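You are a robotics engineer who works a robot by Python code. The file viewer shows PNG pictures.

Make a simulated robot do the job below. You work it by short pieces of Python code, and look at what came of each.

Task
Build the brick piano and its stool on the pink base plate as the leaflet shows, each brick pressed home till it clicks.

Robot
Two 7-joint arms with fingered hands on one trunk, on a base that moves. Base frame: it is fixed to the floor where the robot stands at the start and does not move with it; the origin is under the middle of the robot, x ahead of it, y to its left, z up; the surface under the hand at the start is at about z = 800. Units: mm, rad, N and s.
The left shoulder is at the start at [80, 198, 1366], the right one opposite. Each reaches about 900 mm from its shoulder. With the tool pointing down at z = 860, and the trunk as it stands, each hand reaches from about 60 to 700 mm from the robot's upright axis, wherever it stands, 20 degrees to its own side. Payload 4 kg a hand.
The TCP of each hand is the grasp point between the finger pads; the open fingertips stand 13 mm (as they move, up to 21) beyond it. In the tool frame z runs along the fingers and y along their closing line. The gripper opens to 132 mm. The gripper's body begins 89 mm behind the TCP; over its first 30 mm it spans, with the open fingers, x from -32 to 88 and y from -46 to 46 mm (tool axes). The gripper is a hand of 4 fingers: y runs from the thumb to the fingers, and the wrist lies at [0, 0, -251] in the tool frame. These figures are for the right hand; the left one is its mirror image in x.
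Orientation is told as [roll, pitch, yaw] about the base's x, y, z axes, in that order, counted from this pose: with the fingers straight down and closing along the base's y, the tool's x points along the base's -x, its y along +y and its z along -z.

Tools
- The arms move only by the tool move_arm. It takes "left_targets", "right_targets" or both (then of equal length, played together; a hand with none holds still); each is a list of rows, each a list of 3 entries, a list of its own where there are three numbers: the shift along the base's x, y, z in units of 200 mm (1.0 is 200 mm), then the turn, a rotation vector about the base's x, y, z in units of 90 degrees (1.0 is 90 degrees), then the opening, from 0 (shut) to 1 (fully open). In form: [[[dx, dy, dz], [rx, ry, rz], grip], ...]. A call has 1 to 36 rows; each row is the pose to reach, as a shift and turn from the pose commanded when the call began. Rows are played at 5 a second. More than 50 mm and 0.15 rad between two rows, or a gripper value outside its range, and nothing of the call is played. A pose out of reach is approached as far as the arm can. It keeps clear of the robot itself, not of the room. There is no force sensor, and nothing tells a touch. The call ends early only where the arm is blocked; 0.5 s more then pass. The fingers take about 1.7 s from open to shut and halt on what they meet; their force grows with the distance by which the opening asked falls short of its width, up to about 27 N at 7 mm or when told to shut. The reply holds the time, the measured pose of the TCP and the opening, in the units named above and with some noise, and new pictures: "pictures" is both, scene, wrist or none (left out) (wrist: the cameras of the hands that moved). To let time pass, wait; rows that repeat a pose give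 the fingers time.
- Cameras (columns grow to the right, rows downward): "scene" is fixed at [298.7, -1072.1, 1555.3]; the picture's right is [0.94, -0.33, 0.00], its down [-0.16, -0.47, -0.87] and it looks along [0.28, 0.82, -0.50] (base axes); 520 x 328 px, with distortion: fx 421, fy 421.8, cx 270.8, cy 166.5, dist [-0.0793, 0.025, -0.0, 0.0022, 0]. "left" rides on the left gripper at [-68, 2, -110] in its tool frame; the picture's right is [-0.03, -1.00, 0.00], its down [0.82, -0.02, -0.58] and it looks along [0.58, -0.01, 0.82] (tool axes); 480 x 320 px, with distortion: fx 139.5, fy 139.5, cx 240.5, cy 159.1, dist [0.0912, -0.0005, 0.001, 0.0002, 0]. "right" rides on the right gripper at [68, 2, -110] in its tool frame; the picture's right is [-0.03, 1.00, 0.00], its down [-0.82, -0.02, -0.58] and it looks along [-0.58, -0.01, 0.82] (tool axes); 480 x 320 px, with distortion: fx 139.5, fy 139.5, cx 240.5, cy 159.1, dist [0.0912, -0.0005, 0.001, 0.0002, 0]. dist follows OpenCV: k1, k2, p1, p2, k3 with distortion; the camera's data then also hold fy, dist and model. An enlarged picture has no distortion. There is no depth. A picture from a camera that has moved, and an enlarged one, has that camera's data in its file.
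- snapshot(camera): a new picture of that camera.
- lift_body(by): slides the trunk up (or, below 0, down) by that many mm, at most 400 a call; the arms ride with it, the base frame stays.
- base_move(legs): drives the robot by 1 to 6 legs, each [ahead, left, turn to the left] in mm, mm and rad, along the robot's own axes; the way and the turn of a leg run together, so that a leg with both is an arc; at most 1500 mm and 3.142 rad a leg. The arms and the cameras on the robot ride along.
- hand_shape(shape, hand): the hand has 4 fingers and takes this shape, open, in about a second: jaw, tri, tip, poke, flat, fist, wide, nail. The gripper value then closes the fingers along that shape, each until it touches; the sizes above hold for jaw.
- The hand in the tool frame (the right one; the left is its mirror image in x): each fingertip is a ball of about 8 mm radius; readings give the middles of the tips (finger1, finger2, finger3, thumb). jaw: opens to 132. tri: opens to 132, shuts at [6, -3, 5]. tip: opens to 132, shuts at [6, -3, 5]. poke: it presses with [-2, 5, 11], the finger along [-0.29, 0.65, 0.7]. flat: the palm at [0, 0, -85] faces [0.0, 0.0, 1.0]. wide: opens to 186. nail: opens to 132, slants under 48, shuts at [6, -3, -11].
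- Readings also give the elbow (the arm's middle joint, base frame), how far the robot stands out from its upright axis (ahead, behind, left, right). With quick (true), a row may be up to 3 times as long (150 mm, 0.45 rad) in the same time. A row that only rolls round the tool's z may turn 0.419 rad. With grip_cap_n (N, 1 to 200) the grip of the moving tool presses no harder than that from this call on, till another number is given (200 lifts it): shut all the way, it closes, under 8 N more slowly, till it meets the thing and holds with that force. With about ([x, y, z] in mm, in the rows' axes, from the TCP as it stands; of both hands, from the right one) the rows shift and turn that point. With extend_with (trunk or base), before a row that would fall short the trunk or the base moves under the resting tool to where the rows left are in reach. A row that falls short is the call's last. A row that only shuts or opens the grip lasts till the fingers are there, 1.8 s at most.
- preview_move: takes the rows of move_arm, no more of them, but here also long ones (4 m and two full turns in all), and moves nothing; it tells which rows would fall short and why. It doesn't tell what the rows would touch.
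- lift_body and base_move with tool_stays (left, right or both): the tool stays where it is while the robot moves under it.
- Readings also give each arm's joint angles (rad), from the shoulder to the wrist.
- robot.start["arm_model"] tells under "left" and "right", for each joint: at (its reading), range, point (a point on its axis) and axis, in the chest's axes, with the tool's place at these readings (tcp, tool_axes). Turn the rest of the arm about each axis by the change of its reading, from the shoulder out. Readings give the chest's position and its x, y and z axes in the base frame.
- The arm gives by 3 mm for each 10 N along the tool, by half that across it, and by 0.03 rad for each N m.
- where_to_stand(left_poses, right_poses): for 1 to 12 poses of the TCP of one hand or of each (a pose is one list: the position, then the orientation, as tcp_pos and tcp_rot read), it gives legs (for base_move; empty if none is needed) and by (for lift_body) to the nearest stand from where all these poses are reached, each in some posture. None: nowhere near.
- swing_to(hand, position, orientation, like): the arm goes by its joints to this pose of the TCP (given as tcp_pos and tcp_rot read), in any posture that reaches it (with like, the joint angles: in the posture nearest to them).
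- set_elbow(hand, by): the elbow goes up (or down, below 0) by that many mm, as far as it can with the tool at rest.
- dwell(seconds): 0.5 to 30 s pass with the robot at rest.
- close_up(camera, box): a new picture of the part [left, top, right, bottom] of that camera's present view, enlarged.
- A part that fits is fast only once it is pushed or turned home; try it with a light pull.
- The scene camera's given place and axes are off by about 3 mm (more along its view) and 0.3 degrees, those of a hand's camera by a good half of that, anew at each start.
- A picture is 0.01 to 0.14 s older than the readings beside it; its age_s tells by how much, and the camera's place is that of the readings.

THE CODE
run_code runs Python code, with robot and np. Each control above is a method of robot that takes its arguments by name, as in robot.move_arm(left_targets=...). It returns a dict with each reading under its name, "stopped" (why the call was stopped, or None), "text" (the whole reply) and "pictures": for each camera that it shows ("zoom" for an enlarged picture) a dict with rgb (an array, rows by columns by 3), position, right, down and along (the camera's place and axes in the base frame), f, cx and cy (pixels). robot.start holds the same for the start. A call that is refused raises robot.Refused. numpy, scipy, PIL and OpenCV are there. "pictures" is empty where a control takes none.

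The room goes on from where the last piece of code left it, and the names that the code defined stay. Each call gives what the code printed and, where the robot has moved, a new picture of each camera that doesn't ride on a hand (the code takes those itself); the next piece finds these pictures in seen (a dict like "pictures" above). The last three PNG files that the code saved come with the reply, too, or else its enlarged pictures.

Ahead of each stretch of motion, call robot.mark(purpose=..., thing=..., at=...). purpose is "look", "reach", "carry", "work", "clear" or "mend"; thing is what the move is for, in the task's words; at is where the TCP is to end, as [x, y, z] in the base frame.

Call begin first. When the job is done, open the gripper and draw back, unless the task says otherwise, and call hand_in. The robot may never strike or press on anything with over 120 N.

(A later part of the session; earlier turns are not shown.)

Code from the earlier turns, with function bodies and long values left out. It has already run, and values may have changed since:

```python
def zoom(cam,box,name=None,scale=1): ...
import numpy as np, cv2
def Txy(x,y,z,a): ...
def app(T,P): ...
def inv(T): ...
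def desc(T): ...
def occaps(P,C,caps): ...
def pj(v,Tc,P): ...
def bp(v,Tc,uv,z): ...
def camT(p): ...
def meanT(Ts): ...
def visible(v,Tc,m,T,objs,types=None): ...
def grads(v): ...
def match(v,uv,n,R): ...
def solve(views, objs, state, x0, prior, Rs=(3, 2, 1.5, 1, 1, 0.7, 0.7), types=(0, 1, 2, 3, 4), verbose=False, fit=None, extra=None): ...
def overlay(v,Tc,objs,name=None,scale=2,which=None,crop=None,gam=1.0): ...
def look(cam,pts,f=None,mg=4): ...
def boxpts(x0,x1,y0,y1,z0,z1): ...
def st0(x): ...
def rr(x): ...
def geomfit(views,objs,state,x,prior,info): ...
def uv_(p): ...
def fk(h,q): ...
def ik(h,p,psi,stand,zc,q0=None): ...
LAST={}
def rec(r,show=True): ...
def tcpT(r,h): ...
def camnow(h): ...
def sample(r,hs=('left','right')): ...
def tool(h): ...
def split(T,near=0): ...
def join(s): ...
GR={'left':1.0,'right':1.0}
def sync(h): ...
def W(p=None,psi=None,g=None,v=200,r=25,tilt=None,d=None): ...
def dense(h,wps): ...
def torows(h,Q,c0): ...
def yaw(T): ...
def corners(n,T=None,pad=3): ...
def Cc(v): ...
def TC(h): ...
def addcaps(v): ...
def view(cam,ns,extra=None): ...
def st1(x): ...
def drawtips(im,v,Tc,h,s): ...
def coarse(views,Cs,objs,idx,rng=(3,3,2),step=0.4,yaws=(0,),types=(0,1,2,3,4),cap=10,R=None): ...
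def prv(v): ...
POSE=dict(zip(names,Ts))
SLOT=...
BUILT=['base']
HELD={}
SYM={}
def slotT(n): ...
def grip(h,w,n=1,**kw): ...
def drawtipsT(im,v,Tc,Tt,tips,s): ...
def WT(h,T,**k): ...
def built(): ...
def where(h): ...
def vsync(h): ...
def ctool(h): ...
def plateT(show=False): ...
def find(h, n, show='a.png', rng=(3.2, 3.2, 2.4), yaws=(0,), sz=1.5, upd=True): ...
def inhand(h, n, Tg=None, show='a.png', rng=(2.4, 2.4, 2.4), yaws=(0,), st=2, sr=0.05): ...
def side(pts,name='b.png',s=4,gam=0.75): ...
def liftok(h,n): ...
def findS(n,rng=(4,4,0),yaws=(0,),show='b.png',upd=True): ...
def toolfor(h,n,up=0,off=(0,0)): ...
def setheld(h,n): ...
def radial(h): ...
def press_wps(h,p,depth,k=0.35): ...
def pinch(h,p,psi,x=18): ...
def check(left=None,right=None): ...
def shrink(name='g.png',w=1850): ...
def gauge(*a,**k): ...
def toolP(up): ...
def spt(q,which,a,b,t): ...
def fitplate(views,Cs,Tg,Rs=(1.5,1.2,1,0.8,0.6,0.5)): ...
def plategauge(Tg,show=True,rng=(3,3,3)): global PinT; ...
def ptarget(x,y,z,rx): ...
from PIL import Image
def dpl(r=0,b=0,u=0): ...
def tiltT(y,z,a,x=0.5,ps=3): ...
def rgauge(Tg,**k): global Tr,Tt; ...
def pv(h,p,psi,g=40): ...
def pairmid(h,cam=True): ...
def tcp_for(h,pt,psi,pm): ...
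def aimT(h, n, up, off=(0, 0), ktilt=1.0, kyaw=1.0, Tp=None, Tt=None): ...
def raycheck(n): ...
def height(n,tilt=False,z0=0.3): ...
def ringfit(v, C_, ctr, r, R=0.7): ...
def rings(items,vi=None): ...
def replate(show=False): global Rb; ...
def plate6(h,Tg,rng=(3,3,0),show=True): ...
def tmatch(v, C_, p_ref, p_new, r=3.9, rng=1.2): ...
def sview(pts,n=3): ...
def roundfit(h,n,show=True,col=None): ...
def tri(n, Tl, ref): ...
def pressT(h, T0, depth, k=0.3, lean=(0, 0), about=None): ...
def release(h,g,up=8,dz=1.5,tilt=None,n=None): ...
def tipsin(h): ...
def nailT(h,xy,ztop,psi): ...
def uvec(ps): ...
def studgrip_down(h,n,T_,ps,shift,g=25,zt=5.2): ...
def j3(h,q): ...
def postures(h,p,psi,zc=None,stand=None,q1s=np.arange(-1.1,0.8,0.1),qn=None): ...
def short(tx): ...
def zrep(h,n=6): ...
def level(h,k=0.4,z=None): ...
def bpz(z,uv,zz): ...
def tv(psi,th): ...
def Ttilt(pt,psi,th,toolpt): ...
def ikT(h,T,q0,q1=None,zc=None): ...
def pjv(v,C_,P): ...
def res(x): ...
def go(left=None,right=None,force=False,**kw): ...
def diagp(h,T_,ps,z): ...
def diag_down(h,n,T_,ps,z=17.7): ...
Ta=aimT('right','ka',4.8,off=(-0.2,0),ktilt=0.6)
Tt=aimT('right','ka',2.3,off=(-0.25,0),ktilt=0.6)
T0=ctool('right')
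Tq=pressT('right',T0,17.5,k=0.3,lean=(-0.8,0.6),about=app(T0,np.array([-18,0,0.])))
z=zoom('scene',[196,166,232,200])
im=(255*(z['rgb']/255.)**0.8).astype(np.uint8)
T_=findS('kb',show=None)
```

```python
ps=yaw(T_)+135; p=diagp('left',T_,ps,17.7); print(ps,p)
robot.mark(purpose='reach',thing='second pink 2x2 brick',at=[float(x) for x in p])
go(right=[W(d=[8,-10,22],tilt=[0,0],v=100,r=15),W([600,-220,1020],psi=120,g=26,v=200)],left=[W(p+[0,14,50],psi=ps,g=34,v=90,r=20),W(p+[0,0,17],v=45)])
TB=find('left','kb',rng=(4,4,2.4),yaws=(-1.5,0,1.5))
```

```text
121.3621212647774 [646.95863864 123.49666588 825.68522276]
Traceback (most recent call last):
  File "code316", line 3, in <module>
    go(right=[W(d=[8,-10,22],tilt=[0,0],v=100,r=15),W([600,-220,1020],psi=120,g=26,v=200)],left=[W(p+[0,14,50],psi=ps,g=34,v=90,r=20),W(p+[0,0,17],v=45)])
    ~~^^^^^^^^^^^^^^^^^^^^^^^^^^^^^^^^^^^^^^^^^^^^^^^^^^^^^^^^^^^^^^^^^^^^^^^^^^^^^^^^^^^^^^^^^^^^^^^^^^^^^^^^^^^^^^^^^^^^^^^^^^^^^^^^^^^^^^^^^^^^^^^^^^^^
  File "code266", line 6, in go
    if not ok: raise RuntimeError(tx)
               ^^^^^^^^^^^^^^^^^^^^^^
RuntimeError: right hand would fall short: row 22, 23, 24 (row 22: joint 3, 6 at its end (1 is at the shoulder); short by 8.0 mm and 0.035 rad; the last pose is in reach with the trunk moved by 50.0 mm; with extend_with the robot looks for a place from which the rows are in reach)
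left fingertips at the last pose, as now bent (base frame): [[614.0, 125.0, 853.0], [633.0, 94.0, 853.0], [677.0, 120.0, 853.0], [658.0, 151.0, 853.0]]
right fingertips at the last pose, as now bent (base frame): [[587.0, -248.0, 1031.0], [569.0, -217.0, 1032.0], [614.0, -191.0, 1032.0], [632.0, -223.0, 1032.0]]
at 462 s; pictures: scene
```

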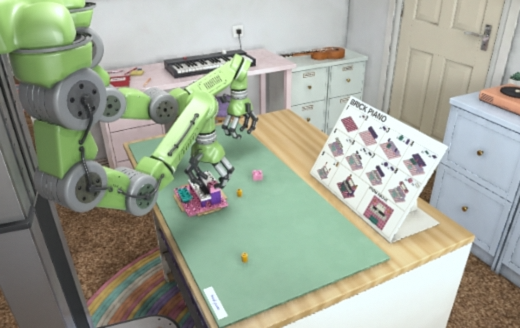

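```python
go(right=[W(d=[8,-10,22],tilt=[0,0],v=100,r=15),W([630,-215,1000],psi=120,g=26,v=200)],left=[W(p+[0,14,50],psi=ps,g=34,v=90,r=20),W(p+[0,0,17],v=45)])
TB=find('left','kb',rng=(4,4,2.4),yaws=(-1.5,0,1.5))
```

```text
left t=465.8 rows 13 at [648.57 123.43 843.12] psi 121.15 tilt [0.41 0.11] | err [ 1.61 -0.07  0.44] mm [ 0.41  0.11 -0.22] deg | w 35.2 elbow [339.3, 113.8, 1041.6]
right t=465.8 rows 13 at [ 630.49 -213.55 1001.61] psi 119.85 tilt [-0.06  0.31] | err [0.49 1.45 1.61] mm [-0.06  0.31 -0.15] deg | w 26.2 elbow [337.0, -259.8, 1161.8]
 view 0 obj 0 n 302 / 316 med 0.29 px (0.06 mm)
found kb p=[655.80 108.82 807.29] rpy=[0.00 0.00 -13.40] vs map [-0.52  0.7  -0.69] cmd-rep [-1.61  0.07 -0.44] sd [0.13 0.19 0.34 0.01] score 0.87
at 466 s; pictures: scene, a.png
```

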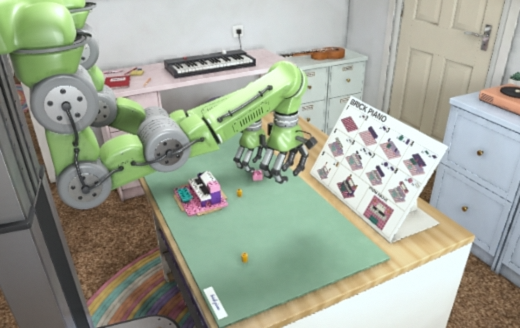

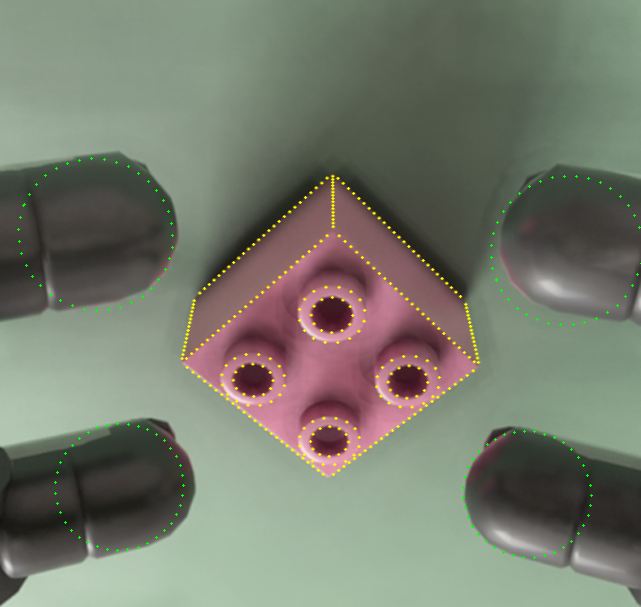

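```python
ps=yaw(TB)+135
p=diagp('left',TB,ps,17.4)+0.7*uvec(ps)-0.3*radial('left')
go(left=[W(p+[0,0,6],psi=ps,tilt=[0,0],v=30,r=1),W(p,v=18)])
T=inhand('left','kb',TB,rng=(2,2,2.4),show=None,sr=0.02); tipsin('left'); Image.new('RGB',(8,8)).save('n.png')
```

```text
left t=466.9 rows 4 at [645.99 124.71 825.08] psi 121.41 tilt [ 0.2  -0.13] | err [ 0.28 -0.04  0.39] mm [ 0.2  -0.13 -0.19] deg | w 35.3 elbow [336.3, 118.0, 1038.1]
 view 0 obj 0 n 290 / 302 med 0.37 px (0.07 mm)
held kb in tool p=[-19.16 -0.72 -17.16] rpy=[-0.15 -0.17 -134.82] sd [0.19 0.18 0.29] [0.32 0.32 0.29] score 0.87
tips in part [[-45.1, 7.7, 28.9], [-20.5, -18.6, 28.5], [16.1, 18.3, 29.0], [-8.7, 42.6, 28.5]]
at 467 s; pictures: scene, n.png
```

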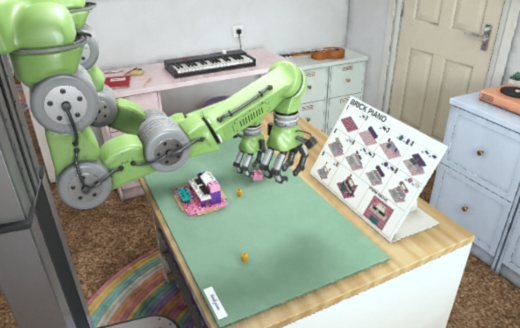

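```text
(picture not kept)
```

```python
r=grip('left',19,grip_cap_n=5)
SYM['kb']=90
robot.mark(purpose='carry',thing='second pink 2x2 brick',at=[float(x) for x in toolfor('left','kb',0)[:3,3]])
go(left=[W(d=[0,0,10],v=30)])
T=inhand('left','kb',rng=(2.4,2.4,2.4),yaws=(-2,0,2),show='b.png'); tipsin('left'); print(desc(toolfor('left','kb',0)),LAST['left_fingertips'])
```

```text
left t=468.7 width 22.6 tips [[-17.3, 12.6, -13.1], [18.0, 23.1, -11.3], [17.2, -19.0, -12.3], [-17.8, -17.1, -12.2]] off [0.26 0.45 0.65]
left t=469.4 rows 2 at [645.93 123.9  834.53] psi 121.48 tilt [ 0.28 -0.01] | err [ 0.23 -0.85 -0.17] mm [ 0.28 -0.01 -0.12] deg | w 22.6 elbow [338.6, 116.0, 1039.4]
 view 0 obj 0 n 223 / 227 med 0.24 px (0.04 mm)
held kb in tool p=[-19.30 1.98 -18.12] rpy=[-0.59 -0.19 -134.77] sd [0.39 0.24 0.43] [0.34 0.53 0.29] score 0.86
tips in part [[-33.2, 19.2, 30.7], [-15.8, -14.3, 29.3], [14.0, 15.3, 29.3], [-12.5, 39.5, 30.8]]
p=[457.30 114.97 877.50] rpy=[-179.72 0.55 -37.06] [[-18.0, 11.9, -12.3], [18.0, 23.1, -11.3], [18.0, -18.9, -11.1], [-17.8, -17.1, -12.2]]
at 469 s; pictures: scene, b.png
```

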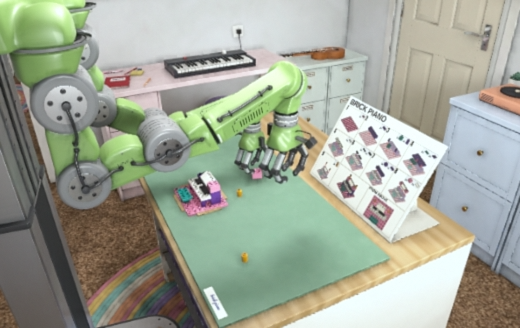

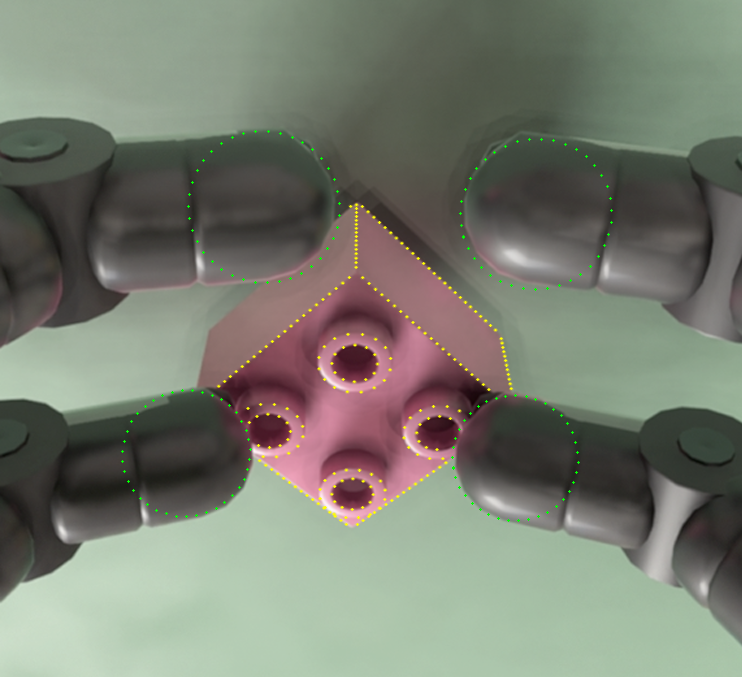

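```python
Tt=toolfor('left','kb',9,off=(-3.5,0.3)); p=Tt[:3,3]
go(left=[W(d=[-14,2,24],v=70,r=15),W(p+dpl(-12,26,8),psi=141,v=160,r=15),WT('left',Tt,v=45)])
E=gauge('left','kb',rng=(2.4,2.4,1.6))
```

```text
left t=472.5 rows 10 at [456.87 117.96 886.34] psi 142.96 tilt [0.82 0.21] | err [-0.23 -0.52 -0.16] mm [ 0.27 -0.06  0.03] deg | w 22.6 elbow [166.1, 109.8, 1031.1]
GAUGE kb off slot (right,back,up): p=[-2.95 0.85 8.37] rpy=[0.74 -0.38 -0.26] sd [0.21 0.16 0.21] [0.35 0.44 0.27] score 0.87
    [('left', 221, 230, 0.05), ('scene', 149, 182, 0.14)] scene shift [-0.07 -0.06 -0.  ]
    vision - cmd [ 0.36 -0.42 -0.36] [ 0.16 -0.12  0.07]
    in tool p=[-19.53 1.95 -18.39] rpy=[-1.10 -0.78 -135.09]
at 473 s; pictures: scene, g.png
```

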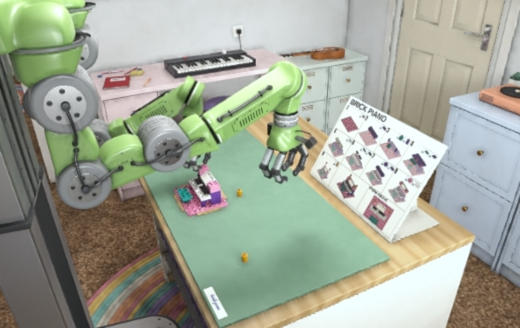

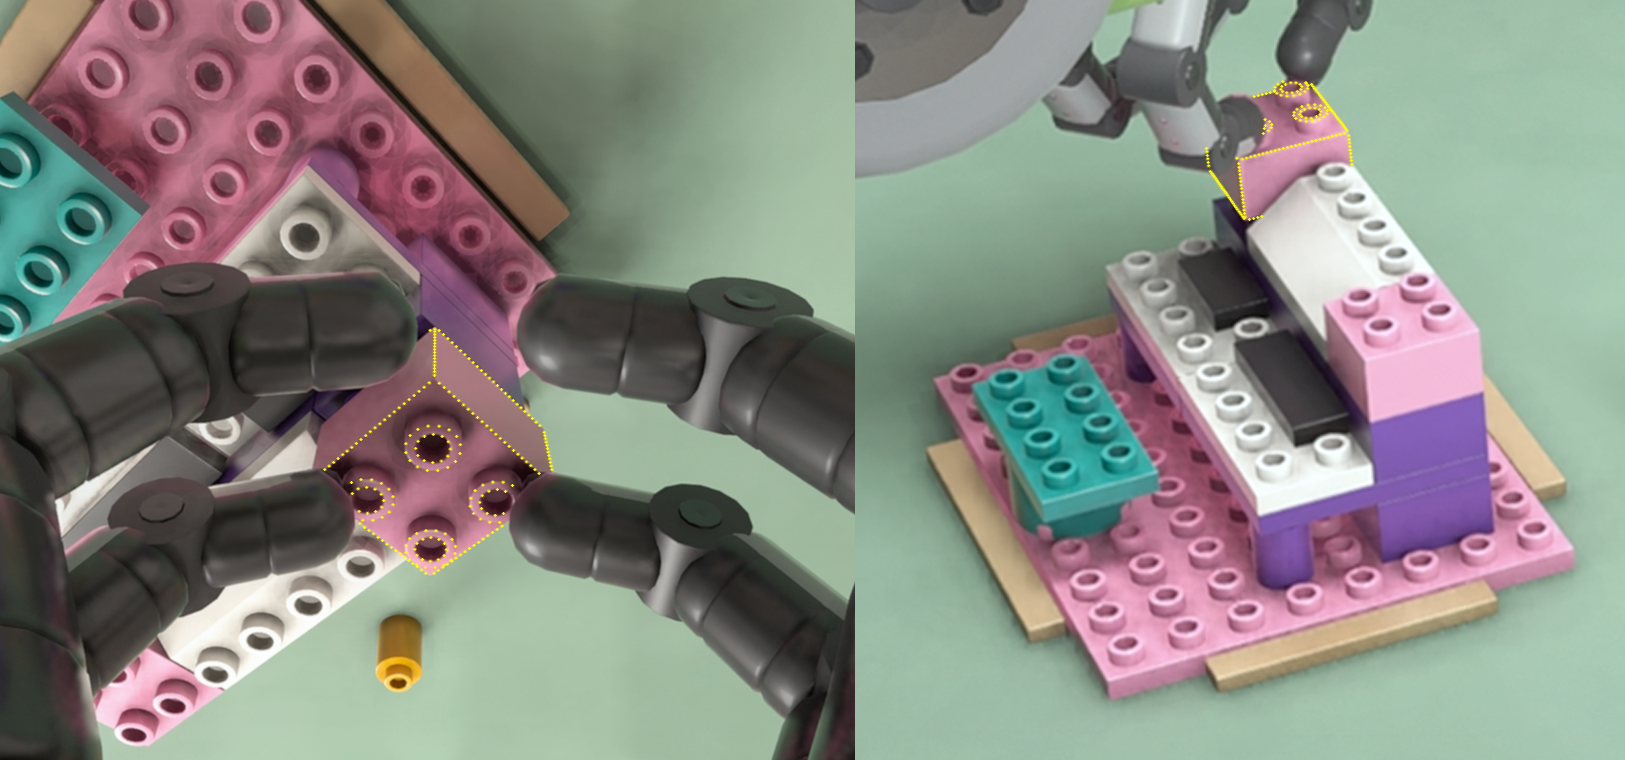

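```python
Tt=aimT('left','kb',5.2,off=(-0.4,0),ktilt=0.9)
go(left=[WT('left',Tt,v=18)])
E=gauge('left','kb',show=False); Image.new('RGB',(8,8)).save('n.png')
```

```text
left t=473.4 rows 2 at [455.57 113.55 882.2 ] psi 142.92 tilt [1.   0.86] | err [-1.58 -1.72 -1.01] mm [ 0.04  0.01 -0.35] deg | w 22.6 elbow [164.3, 110.1, 1034.7]
GAUGE kb off slot (right,back,up): p=[0.07 -1.29 4.62] rpy=[0.24 0.14 -0.24] sd [0.22 0.16 0.22] [0.35 0.45 0.27] score 0.89
    [('left', 220, 228, 0.05), ('scene', 131, 162, 0.21)] scene shift [-0.02 -0.01 -0.  ]
    vision - cmd [-1.23 -0.64 -0.49] [-0.08 -0.01 -0.32]
    in tool p=[-19.54 1.82 -18.50] rpy=[-0.84 -0.95 -135.01]
at 473 s; pictures: scene, n.png
```

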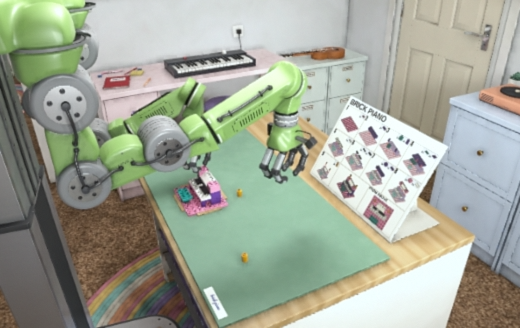

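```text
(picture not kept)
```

```python
Ta=aimT('left','kb',4.8,off=(0.0,-0.1),ktilt=0.6); Tt=aimT('left','kb',2.4,off=(0.05,-0.15),ktilt=0.6)
go(left=[WT('left',Ta,v=6,r=0.2),WT('left',Tt,v=10)])
E=gauge('left','kb',store=False,show=False); Image.new('RGB',(8,8)).save('n.png')
```

```text
left t=474.3 rows 3 at [457.2  115.6  881.06] psi 143.28 tilt [0.89 0.98] | err [0.16 0.81 0.56] mm [0.12 0.01 0.11] deg | w 22.6 elbow [166.0, 113.4, 1033.3]
GAUGE kb off slot (right,back,up): p=[-0.15 0.02 3.37] rpy=[-0.20 -0.36 -0.30] sd [0.22 0.16 0.21] [0.35 0.45 0.27] score 0.85
    [('left', 221, 229, 0.06), ('scene', 138, 168, 0.17)] scene shift [-0.01  0.03 -0.  ]
    vision - cmd [0.36 0.29 0.59] [ 0.05 -0.1   0.14]
    in tool p=[-19.38 2.07 -18.13] rpy=[-1.29 -0.55 -135.45]
at 474 s; pictures: scene, n.png
```

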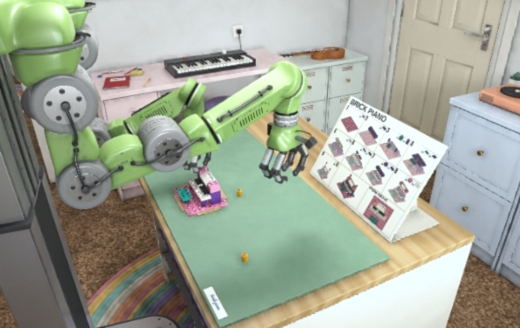

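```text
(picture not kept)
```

```python
T0=ctool('left')
print(T0[:3,3], slotT('kb')[:3,3])
robot.mark(purpose='work', thing='left pink 2x2 brick', at=[float(v) for v in (T0[:3,3]-np.array([0,0,3.4]))])
go(left=[WT('left',pressT('left',T0,17.5,k=0.22,lean=(0.3,0.3),about=app(T0,np.array([18,0,0.]))),v=22)])
gauge('left','kb',Tg=slotT('kb')@Txy(0,0,0.4,0),rng=(1.2,1.2,1.6),store=False)
print(height('kb',tilt=True))
```

```text
[457.0354955  114.78480291 880.501232  ] [471.41514854 101.93964421 859.18522276]
left t=475.7 rows 5 at [456.55 114.96 874.18] psi 143.37 tilt [0.77 0.31] | err [ 3.36  0.13 11.04] mm [-0.25 -1.    0.2 ] deg | w 24.0 elbow [161.8, 110.4, 1026.8]
GAUGE kb off slot (right,back,up): p=[0.16 0.21 -0.29] rpy=[0.38 -0.35 -0.17] sd [0.24 0.16 0.23] [0.34 0.46 0.28] score 0.87
    [('left', 220, 231, 0.05), ('scene', 100, 135, 0.21)] scene shift [-0.01  0.03 -0.  ]
    vision - cmd [ 3.81 -0.01 10.67] [-0.41 -1.06  0.18]
    in tool p=[-19.66 1.79 -14.70] rpy=[-0.99 -0.54 -135.36]
HEIGHT kb left+scene -0.07±0.13 tilt [-0.24 -0.18] | left -0.05±0.15 tilt [-0.26 -0.21] | scene -0.10±0.42 tilt [ 0.2  -0.09]
None
at 476 s; pictures: scene, g.png
```

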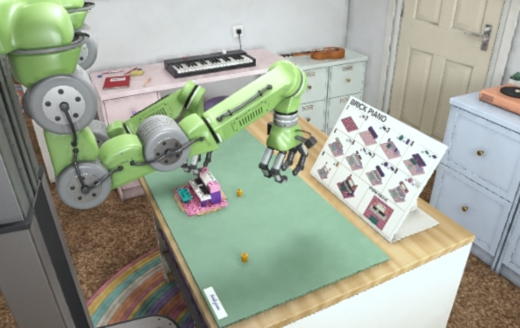

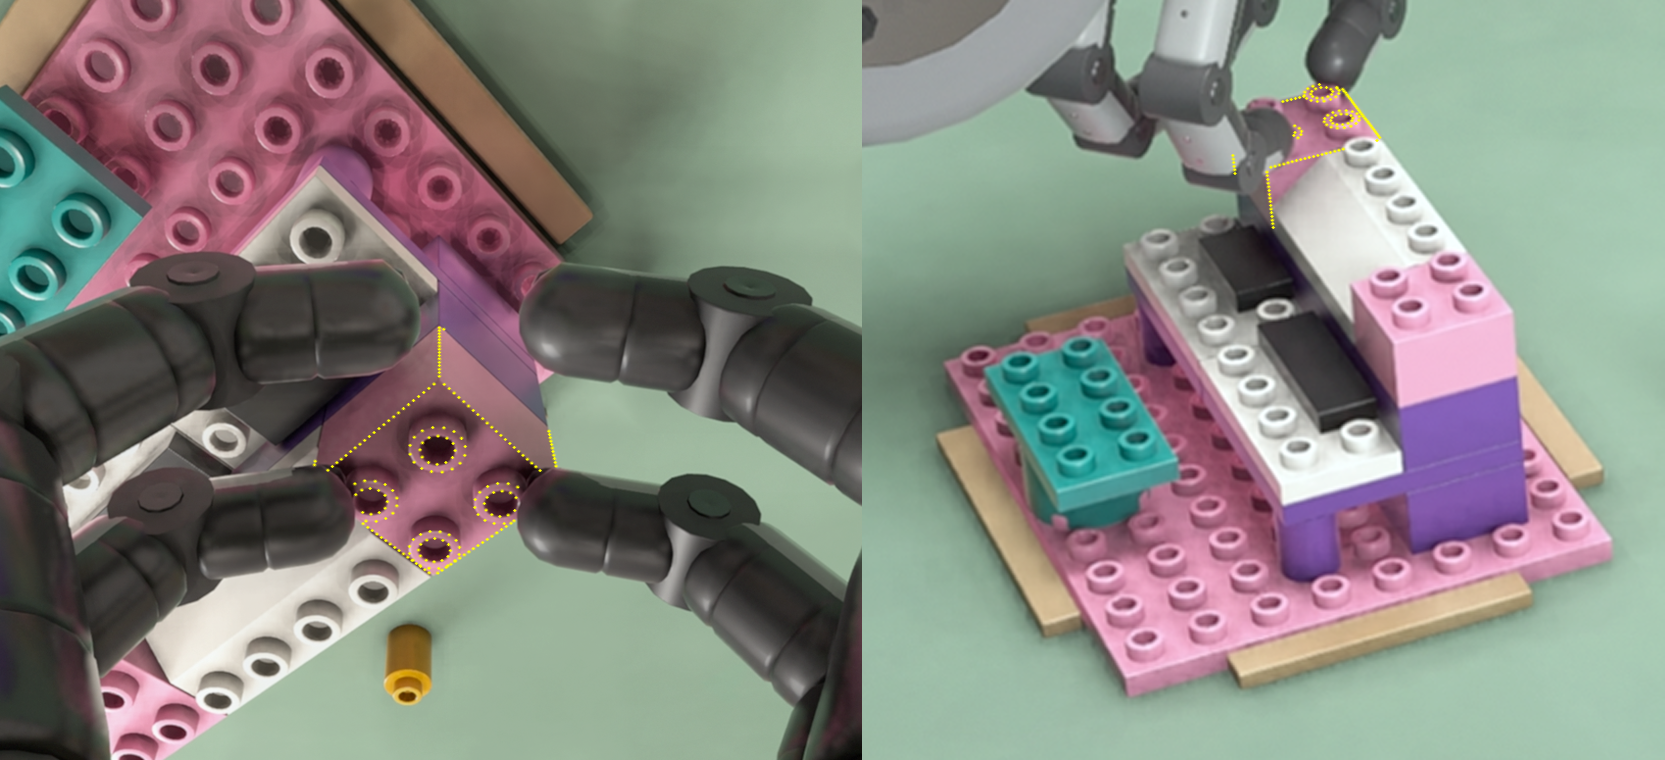

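```python
T0=ctool('left')
robot.mark(purpose='clear', thing='left pink 2x2 brick', at=[float(v) for v in (T0[:3,3]+np.array([0,0,28]))])
release('left',35,up=11,dz=3.2)
HELD['left']=None
replate()
print(height('kb',tilt=True))
BUILT.append('kb')
print(BUILT)
print(ctool('left')[:3,3], tool('left')[:3,3])
for n in ('g1','g2'): print(n, POSE[n][:3,3], SLOT[n], slotT(n)[:3,3])
import inspect
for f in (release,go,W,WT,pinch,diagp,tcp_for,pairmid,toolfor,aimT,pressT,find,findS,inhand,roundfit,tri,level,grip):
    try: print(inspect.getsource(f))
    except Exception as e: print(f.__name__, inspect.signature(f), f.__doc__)
```

```text
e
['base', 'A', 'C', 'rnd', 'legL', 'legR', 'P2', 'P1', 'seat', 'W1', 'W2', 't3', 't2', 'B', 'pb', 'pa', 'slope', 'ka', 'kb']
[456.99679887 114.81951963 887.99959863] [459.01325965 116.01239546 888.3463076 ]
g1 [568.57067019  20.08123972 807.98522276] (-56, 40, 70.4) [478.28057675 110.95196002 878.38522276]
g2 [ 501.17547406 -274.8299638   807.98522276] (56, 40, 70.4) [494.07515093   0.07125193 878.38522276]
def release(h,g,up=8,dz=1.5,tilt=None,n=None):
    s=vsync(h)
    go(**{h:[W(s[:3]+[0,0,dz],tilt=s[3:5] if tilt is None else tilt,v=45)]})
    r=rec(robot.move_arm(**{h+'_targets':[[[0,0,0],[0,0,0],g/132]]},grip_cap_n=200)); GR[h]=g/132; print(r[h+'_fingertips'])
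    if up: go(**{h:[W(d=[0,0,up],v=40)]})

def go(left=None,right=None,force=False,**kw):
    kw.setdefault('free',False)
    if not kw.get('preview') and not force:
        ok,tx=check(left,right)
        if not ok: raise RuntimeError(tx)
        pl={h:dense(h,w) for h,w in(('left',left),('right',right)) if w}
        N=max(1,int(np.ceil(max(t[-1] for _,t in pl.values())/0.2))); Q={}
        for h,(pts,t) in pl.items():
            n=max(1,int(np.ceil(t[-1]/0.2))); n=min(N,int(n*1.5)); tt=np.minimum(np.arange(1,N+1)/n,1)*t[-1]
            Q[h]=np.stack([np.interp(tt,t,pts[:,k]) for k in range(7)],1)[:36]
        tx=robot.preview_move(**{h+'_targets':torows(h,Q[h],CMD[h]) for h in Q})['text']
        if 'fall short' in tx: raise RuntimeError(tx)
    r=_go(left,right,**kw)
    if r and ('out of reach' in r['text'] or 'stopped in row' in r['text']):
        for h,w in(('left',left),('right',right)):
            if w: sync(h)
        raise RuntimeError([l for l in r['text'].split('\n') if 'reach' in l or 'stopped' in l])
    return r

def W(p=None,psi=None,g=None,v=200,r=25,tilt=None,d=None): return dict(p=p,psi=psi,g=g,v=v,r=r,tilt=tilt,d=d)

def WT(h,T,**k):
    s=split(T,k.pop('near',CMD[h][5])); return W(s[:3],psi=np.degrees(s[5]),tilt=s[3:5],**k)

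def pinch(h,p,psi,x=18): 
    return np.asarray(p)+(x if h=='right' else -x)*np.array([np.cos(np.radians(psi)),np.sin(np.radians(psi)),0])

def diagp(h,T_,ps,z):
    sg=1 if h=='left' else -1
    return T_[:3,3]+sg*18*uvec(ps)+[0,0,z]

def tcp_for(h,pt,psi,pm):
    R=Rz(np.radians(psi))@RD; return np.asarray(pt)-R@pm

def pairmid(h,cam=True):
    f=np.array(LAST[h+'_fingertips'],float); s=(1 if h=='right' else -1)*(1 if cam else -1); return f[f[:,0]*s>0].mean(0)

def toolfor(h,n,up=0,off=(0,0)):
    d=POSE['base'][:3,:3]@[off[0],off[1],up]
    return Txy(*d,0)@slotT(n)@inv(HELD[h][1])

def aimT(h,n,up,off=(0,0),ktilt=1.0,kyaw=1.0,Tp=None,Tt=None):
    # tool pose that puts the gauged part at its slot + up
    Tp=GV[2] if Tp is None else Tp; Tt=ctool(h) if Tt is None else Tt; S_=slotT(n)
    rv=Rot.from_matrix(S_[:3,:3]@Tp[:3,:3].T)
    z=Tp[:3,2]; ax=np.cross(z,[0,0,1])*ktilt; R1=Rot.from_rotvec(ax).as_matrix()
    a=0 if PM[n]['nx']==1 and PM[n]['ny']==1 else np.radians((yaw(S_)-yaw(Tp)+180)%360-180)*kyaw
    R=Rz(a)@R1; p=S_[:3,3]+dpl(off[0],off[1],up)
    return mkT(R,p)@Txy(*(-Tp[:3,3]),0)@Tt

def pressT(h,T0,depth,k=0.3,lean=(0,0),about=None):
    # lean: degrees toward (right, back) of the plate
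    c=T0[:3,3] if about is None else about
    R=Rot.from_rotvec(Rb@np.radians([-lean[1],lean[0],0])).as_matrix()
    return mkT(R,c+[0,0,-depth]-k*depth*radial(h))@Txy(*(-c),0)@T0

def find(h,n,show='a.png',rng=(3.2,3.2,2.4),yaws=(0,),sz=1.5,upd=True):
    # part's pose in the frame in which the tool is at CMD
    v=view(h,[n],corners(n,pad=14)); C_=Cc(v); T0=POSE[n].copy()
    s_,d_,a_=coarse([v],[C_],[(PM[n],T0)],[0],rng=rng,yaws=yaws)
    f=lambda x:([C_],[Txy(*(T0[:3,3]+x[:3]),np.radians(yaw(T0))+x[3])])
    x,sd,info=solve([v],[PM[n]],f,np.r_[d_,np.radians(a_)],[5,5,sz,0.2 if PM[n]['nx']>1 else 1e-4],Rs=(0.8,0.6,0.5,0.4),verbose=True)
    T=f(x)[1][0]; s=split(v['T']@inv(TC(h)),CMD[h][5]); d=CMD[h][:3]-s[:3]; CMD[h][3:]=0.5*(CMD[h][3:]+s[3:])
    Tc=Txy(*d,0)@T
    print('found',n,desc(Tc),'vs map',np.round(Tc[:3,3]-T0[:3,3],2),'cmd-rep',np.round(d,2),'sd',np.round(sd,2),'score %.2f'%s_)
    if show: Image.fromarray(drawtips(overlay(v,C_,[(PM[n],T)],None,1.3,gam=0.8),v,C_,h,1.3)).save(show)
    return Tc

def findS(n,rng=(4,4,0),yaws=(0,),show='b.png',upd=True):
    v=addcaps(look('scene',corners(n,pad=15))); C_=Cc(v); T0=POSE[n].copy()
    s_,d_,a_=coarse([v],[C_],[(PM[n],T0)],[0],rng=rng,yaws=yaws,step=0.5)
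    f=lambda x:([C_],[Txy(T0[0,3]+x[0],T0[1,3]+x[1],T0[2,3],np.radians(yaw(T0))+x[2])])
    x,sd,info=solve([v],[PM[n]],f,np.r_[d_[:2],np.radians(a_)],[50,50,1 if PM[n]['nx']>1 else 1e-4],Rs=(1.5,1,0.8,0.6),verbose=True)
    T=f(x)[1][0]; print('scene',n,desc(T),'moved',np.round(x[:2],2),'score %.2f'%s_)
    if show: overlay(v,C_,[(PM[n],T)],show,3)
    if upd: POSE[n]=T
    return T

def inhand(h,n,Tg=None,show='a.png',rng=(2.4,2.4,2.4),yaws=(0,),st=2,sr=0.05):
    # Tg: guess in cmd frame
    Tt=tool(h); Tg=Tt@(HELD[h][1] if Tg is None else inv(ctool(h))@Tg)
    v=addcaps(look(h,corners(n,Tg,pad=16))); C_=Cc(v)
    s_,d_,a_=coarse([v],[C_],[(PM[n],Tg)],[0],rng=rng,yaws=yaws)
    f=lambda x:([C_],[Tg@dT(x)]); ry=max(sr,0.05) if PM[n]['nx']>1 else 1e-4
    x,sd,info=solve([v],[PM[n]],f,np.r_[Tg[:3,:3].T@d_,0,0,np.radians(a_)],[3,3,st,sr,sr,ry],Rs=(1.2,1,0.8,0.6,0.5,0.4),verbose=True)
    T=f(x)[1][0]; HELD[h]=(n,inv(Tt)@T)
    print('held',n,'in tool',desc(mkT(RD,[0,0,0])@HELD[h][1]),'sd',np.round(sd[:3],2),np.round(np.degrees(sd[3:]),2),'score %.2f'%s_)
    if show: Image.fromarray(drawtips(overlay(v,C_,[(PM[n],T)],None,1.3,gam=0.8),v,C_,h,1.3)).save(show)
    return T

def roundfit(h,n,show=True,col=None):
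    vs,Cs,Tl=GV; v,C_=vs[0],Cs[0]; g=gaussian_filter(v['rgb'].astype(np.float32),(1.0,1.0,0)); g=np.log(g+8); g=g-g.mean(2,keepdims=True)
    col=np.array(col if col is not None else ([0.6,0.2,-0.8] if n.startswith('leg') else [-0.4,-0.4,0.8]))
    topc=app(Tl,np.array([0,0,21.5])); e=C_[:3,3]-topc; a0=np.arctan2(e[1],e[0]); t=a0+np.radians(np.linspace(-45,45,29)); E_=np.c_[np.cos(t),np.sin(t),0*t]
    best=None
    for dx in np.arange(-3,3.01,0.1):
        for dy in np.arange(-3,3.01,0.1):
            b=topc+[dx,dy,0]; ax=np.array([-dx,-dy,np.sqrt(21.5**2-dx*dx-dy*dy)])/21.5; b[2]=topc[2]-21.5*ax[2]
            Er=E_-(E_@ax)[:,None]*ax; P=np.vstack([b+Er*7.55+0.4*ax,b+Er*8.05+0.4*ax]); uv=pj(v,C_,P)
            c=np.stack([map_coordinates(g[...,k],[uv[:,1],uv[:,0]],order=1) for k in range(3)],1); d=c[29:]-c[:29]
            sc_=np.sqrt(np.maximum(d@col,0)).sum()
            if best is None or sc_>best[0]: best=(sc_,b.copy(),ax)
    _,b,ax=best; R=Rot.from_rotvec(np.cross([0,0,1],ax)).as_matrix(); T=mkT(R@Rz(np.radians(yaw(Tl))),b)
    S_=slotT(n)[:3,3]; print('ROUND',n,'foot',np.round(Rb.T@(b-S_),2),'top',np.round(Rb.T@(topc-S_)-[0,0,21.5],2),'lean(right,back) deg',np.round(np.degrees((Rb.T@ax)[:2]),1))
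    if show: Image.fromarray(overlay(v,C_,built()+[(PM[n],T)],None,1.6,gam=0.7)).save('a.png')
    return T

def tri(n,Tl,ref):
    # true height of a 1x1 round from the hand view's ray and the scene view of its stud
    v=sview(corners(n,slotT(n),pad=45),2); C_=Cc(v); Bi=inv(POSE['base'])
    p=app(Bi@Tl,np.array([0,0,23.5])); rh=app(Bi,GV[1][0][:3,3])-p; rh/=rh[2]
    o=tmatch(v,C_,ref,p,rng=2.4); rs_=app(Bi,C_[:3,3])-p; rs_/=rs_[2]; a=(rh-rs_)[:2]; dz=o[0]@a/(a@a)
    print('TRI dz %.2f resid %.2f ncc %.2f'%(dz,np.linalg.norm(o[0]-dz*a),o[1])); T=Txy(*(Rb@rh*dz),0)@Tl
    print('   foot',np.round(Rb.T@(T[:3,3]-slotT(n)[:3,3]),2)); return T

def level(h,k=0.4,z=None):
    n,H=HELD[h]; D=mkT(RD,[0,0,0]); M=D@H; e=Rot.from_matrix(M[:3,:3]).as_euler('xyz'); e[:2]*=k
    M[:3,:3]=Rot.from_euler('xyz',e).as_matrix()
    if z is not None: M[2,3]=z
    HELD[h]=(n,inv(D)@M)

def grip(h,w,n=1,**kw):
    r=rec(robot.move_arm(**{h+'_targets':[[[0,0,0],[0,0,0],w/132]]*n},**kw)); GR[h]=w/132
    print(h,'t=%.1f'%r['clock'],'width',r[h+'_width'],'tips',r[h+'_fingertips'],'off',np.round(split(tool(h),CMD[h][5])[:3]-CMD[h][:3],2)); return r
at 478 s; pictures: scene, 6520_zoom.png, 6521_zoom.png
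```

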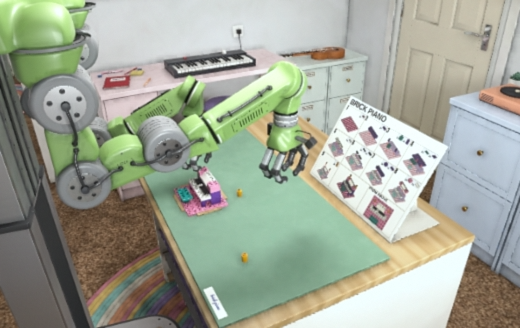

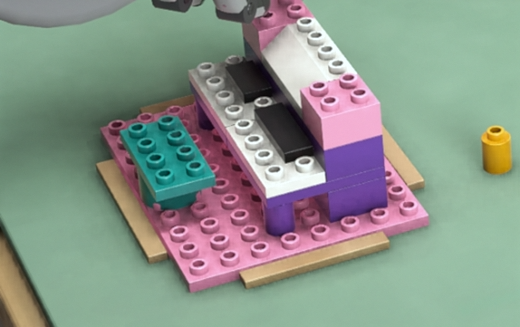

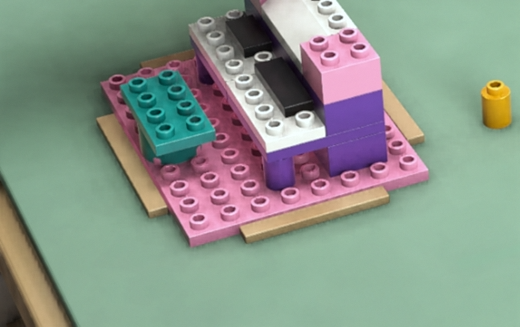

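```python
replate()
height('kb',tilt=True)
a=robot.close_up(camera='scene',box=[335,160,415,235])['pictures']['zoom']['rgb']
b=robot.close_up(camera='scene',box=[355,180,405,230])['pictures']['zoom']['rgb']
print(a.shape,b.shape)
Image.fromarray(a).resize((a.shape[1]*2,a.shape[0]*2),Image.LANCZOS).save('a.png')
Image.fromarray(b).resize((b.shape[1]*2,b.shape[0]*2),Image.LANCZOS).save('b.png')
print(LAST['left_fingertips'],LAST['right_fingertips'])
```

```text
plate moved [0.   0.01] deg -0.01 score 0.89 vs home p=[0.68 0.01 0.00] rpy=[0.00 0.00 -0.07]
HEIGHT kb left+scene -0.14±0.13 tilt [-0.25 -0.28] | left -0.13±0.15 tilt [-0.26 -0.29] | scene -0.12±0.42 tilt [ 0.2  -0.34]
(327, 520, 3) (327, 520, 3)
[[-18.4, 24.9, -11.3], [18.1, 26.8, -11.0], [17.8, -24.9, -10.8], [-17.9, -25.5, -11.6]] [[17.9, 21.0, -10.6], [-17.9, 20.5, -10.2], [-17.9, -20.8, -10.1], [17.3, -21.0, -10.6]]
at 478 s; pictures: a.png, b.png
```

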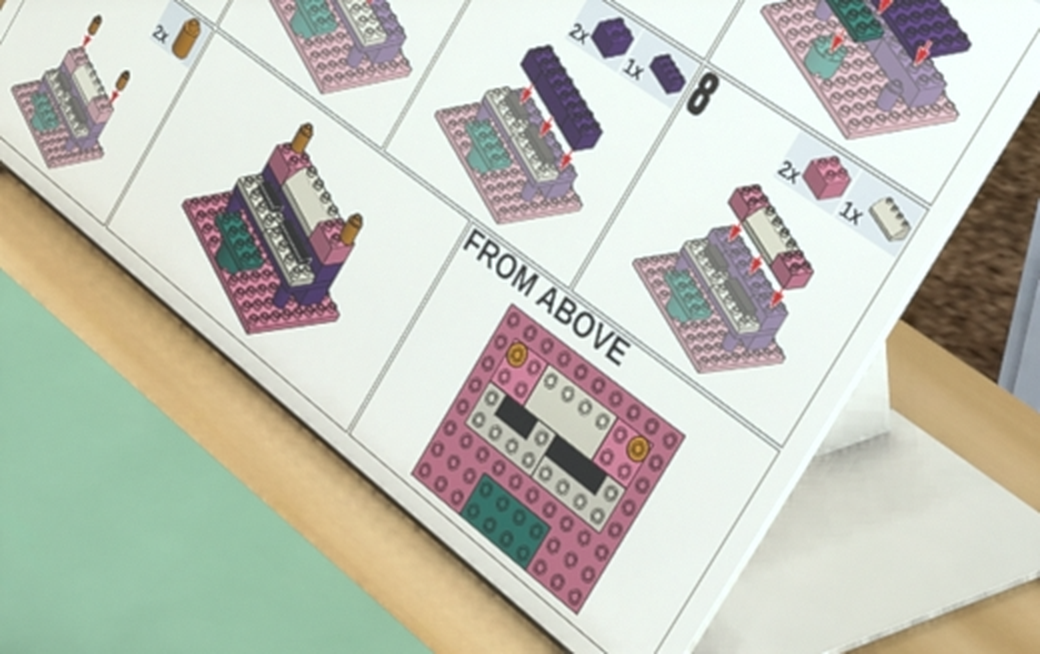

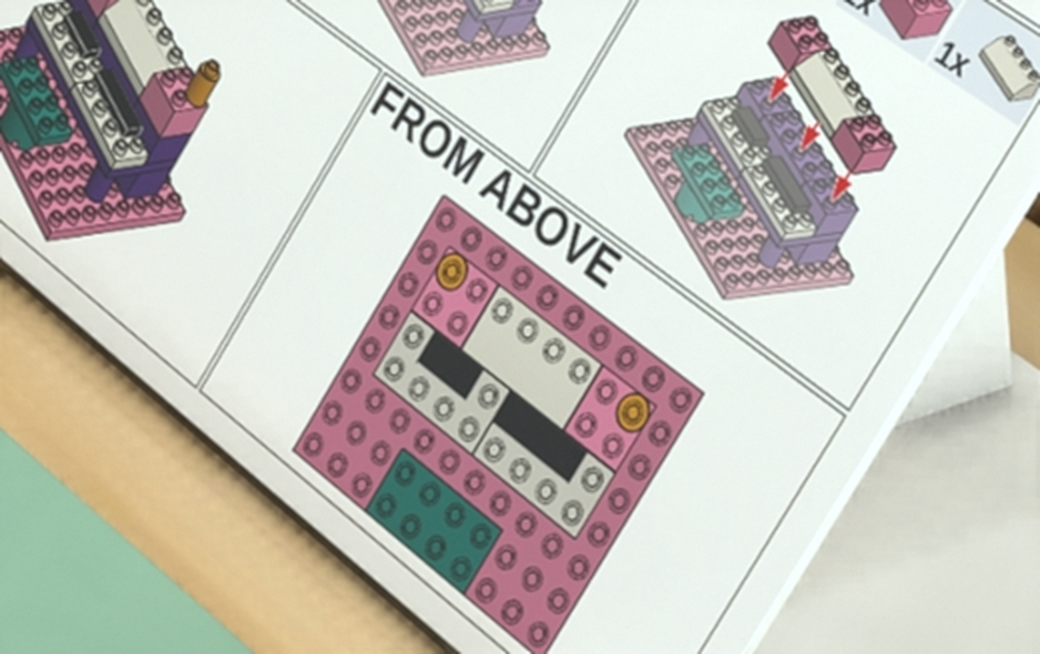

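```python
findS('g1',show='b.png')
findS('g2',show='a.png')
g=POSE['g1'][:3,3]; S=slotT('g1')[:3,3]
p1=pinch('left',g+[0,0,18],143); p2=pinch('left',S+[0,0,18],53)
print(p1,p2)
print(check([W([470,105,925]),W([p1[0],p1[1],920],psi=143),W(p1),W([p1[0],p1[1],905]),W([520,60,925],psi=100),W(p2+[0,0,20],psi=53),W(p2-[0,0,13])],None))
print(SYM, LAST['left_joints'] if 'left_joints' in LAST else LAST.keys())
```

```text
view 0 obj 0 n 104 / 125 med 0.37 px (0.20 mm)
scene g1 p=[568.59 20.17 807.99] rpy=[0.00 0.00 0.01] moved [0.02 0.08] score 0.99
 view 0 obj 0 n 113 / 127 med 0.52 px (0.22 mm)
scene g2 p=[501.16 -274.91 807.99] rpy=[0.00 0.00 0.01] moved [-0.02 -0.08] score 0.99
[582.96490232   9.33314219 825.98522276] [467.46146485  96.5812989  896.38522276]
(True, 'every row is in reach\nleft fingertips at the last pose, as now bent (base frame): [[458.0, 126.0, 895.0], [436.0, 98.0, 895.0], [476.0, 68.0, 894.0], [499.0, 96.0, 894.0]]')
{'A': 0, 'C': 180, 'rnd': 90, 'legL': 0, 'legR': 0, 'P2': 0, 'P1': 0, 'seat': 0, 'W1': 0, 'W2': 0, 't2': 0, 't3': 0, 'B': 0, 'pb': 90, 'pa': 0, 'slope': 0, 'ka': 90, 'kb': 90} dict_keys(['stopped', 'text', 'clock', 'left_tcp_pos', 'left_tcp_rot', 'left_width', 'left_shape', 'left_fingertips', 'left_joint angles', 'left_elbow', 'right_tcp_pos', 'right_tcp_rot', 'right_width', 'right_shape', 'right_fingertips', 'right_joint angles', 'right_elbow', 'trunk travel left (down, up)', 'robot x, y, heading', 'stands out', 'chest position', 'chest axes', "left joints allow a turn about the tool's z of", 'left hand out of reach, approached as far as the arm can', "right joints allow a turn about the tool's z of", 'right hand out of reach, approached as far as the arm can', 'stopped in row 2 (left hand)', 'stopped in row 4 (right hand)', 'stopped in row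 2 (right hand)'])
at 478 s; pictures: scene, b.png, a.png
```

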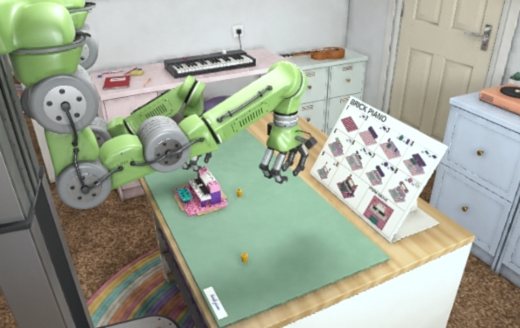

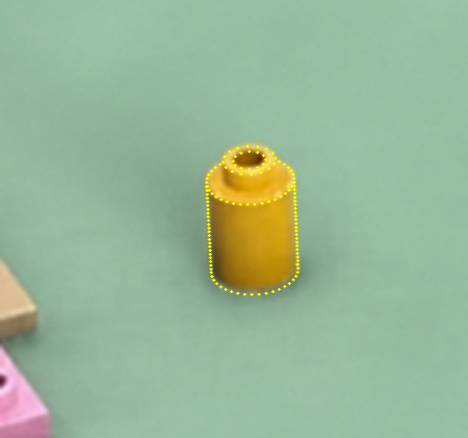

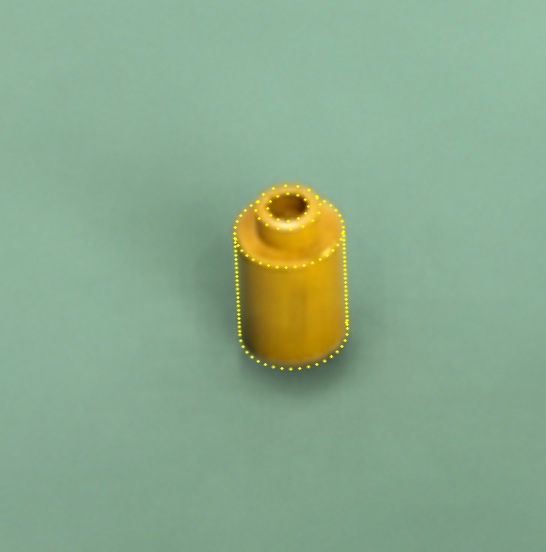

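```python
robot.mark(purpose='reach', thing='gold 1x1 round brick', at=[float(v) for v in p1])
go(left=[W([462,112,915],v=150,r=14),W([p1[0]-20,p1[1]+18,918],psi=143,tilt=[0,0],r=20),W([p1[0],p1[1],905])])
r=rec(robot.hand_shape(shape='jaw',hand='left')); GR['left']=1.0
print(r['left_fingertips'], r['left_width'])
go(left=[W([p1[0],p1[1],850],g=36,v=50)])
print(LAST['left_fingertips'])
Tc=find('left','g1')
```

```text
left t=480.3 rows 7 at [584.17  10.34 905.22] psi 143.27 tilt [0.03 0.16] | err [1.21 1.01 0.22] mm [0.03 0.16 0.27] deg | w 34.4 elbow [303.2, 79.4, 1051.2]
[[-18.2, 73.7, 6.0], [17.9, 72.5, 4.9], [17.5, -72.1, 5.0], [-17.7, -73.1, 6.0]] 128.2
left t=483.1 rows 7 at [583.33   9.19 850.06] psi 143.35 tilt [0.12 0.16] | err [ 0.36 -0.14  0.06] mm [0.12 0.16 0.35] deg | w 44.4 elbow [292.1, 80.4, 1017.3]
[[-17.6, 29.1, 6.2], [18.3, 27.3, 6.1], [18.8, -28.0, 5.2], [-18.1, -33.2, 5.9]]
 view 0 obj 0 n 125 / 131 med 0.47 px (0.08 mm)
found g1 p=[568.01 21.66 807.73] rpy=[0.00 0.00 0.01] vs map [-0.57  1.49 -0.25] cmd-rep [-0.36  0.14 -0.06] sd [0.27 0.19 0.89 0.  ] score 0.93
at 483 s; pictures: scene, a.png
```

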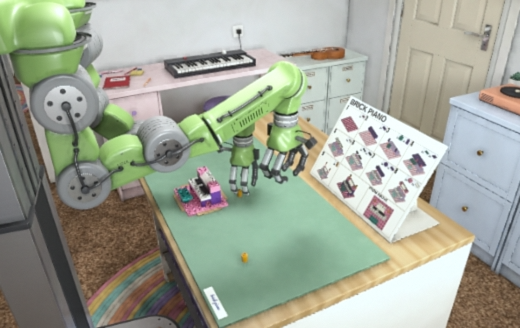

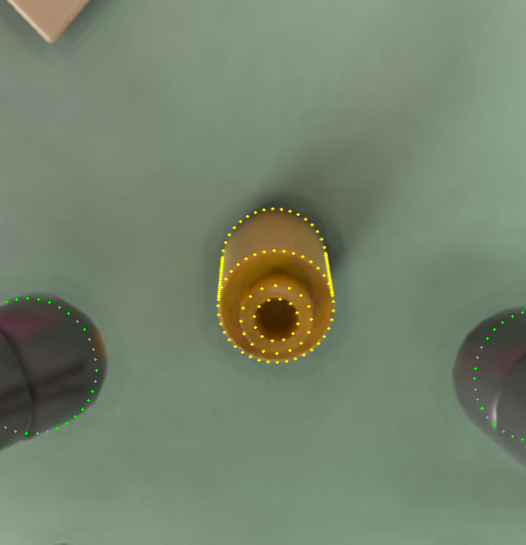

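```python
POSE['g1']=Tc.copy(); POSE['g1'][2,3]=807.98
p1=pinch('left',POSE['g1'][:3,3]+[0,0,18.6],143)
go(left=[W(p1,g=26,v=40)])
print(LAST['left_fingertips'], pairmid('left'))
Tc=find('left','g1',sz=0.5)
print('round in tool', (inv(ctool('left'))@Tc)[:3,3])
```

```text
left t=484.4 rows 4 at [584.29  11.7  825.67] psi 143.33 tilt [0.09 0.17] | err [ 1.9   0.87 -0.91] mm [0.02 0.09 0.15] deg | w 25.7 elbow [288.3, 81.7, 1012.9]
[[-17.4, 20.9, 5.0], [17.5, 21.3, 5.1], [18.9, -21.3, 5.5], [-18.9, -21.3, 5.1]] [-18.15  -0.2    5.05]
 view 0 obj 0 n 127 / 131 med 0.29 px (0.04 mm)
found g1 p=[567.82 20.86 808.76] rpy=[0.00 0.00 0.01] vs map [-0.2  -0.8   0.78] cmd-rep [-1.9  -0.87  0.91] sd [0.17 0.13 0.41 0.  ] score 0.92
round in tool [-17.6324422    0.6775917   17.86839489]
at 484 s; pictures: scene, a.png
```

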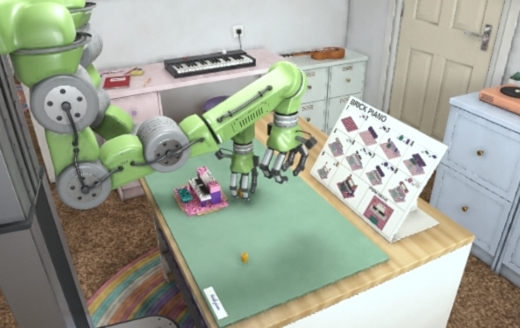

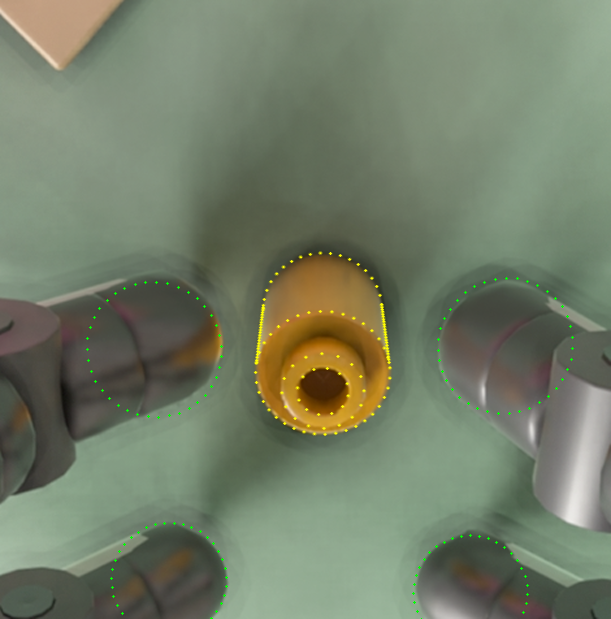

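```python
d=ctool('left')[:3,:3]@np.array([0.4,0.8,0])
go(left=[W(d=d,g=21,v=10)],grip_cap_n=8)
grip('left',0,grip_cap_n=8)
T=inhand('left','g1',Tg=Tc)
print(pairmid('left'), HELD['left'][1][:3,3])
```

```text
left t=485.3 rows 1 at [582.25  11.47 824.92] psi 143.35 tilt [0.06 0.15] | err [ 0.02  1.52 -1.66] mm [-0.02  0.02  0.1 ] deg | w 19.6 elbow [287.4, 81.0, 1010.9]
left t=486.2 width 6.8 tips [[-17.5, 14.8, 5.7], [18.4, 6.0, 6.8], [18.7, -7.8, 5.9], [-18.5, -14.5, 5.7]] off [ 0.11  1.63 -1.57]
 view 0 obj 0 n 82 / 90 med 0.33 px (0.05 mm)
held g1 in tool p=[17.05 -0.08 -18.16] rpy=[0.08 -0.83 -143.24] sd [0.31 0.25 0.87] [0.57 0.64 0.01] score 0.90
[-18.     0.15   5.7 ] [-17.050809    -0.08232884  18.16033222]
at 486 s; pictures: scene, a.png
```

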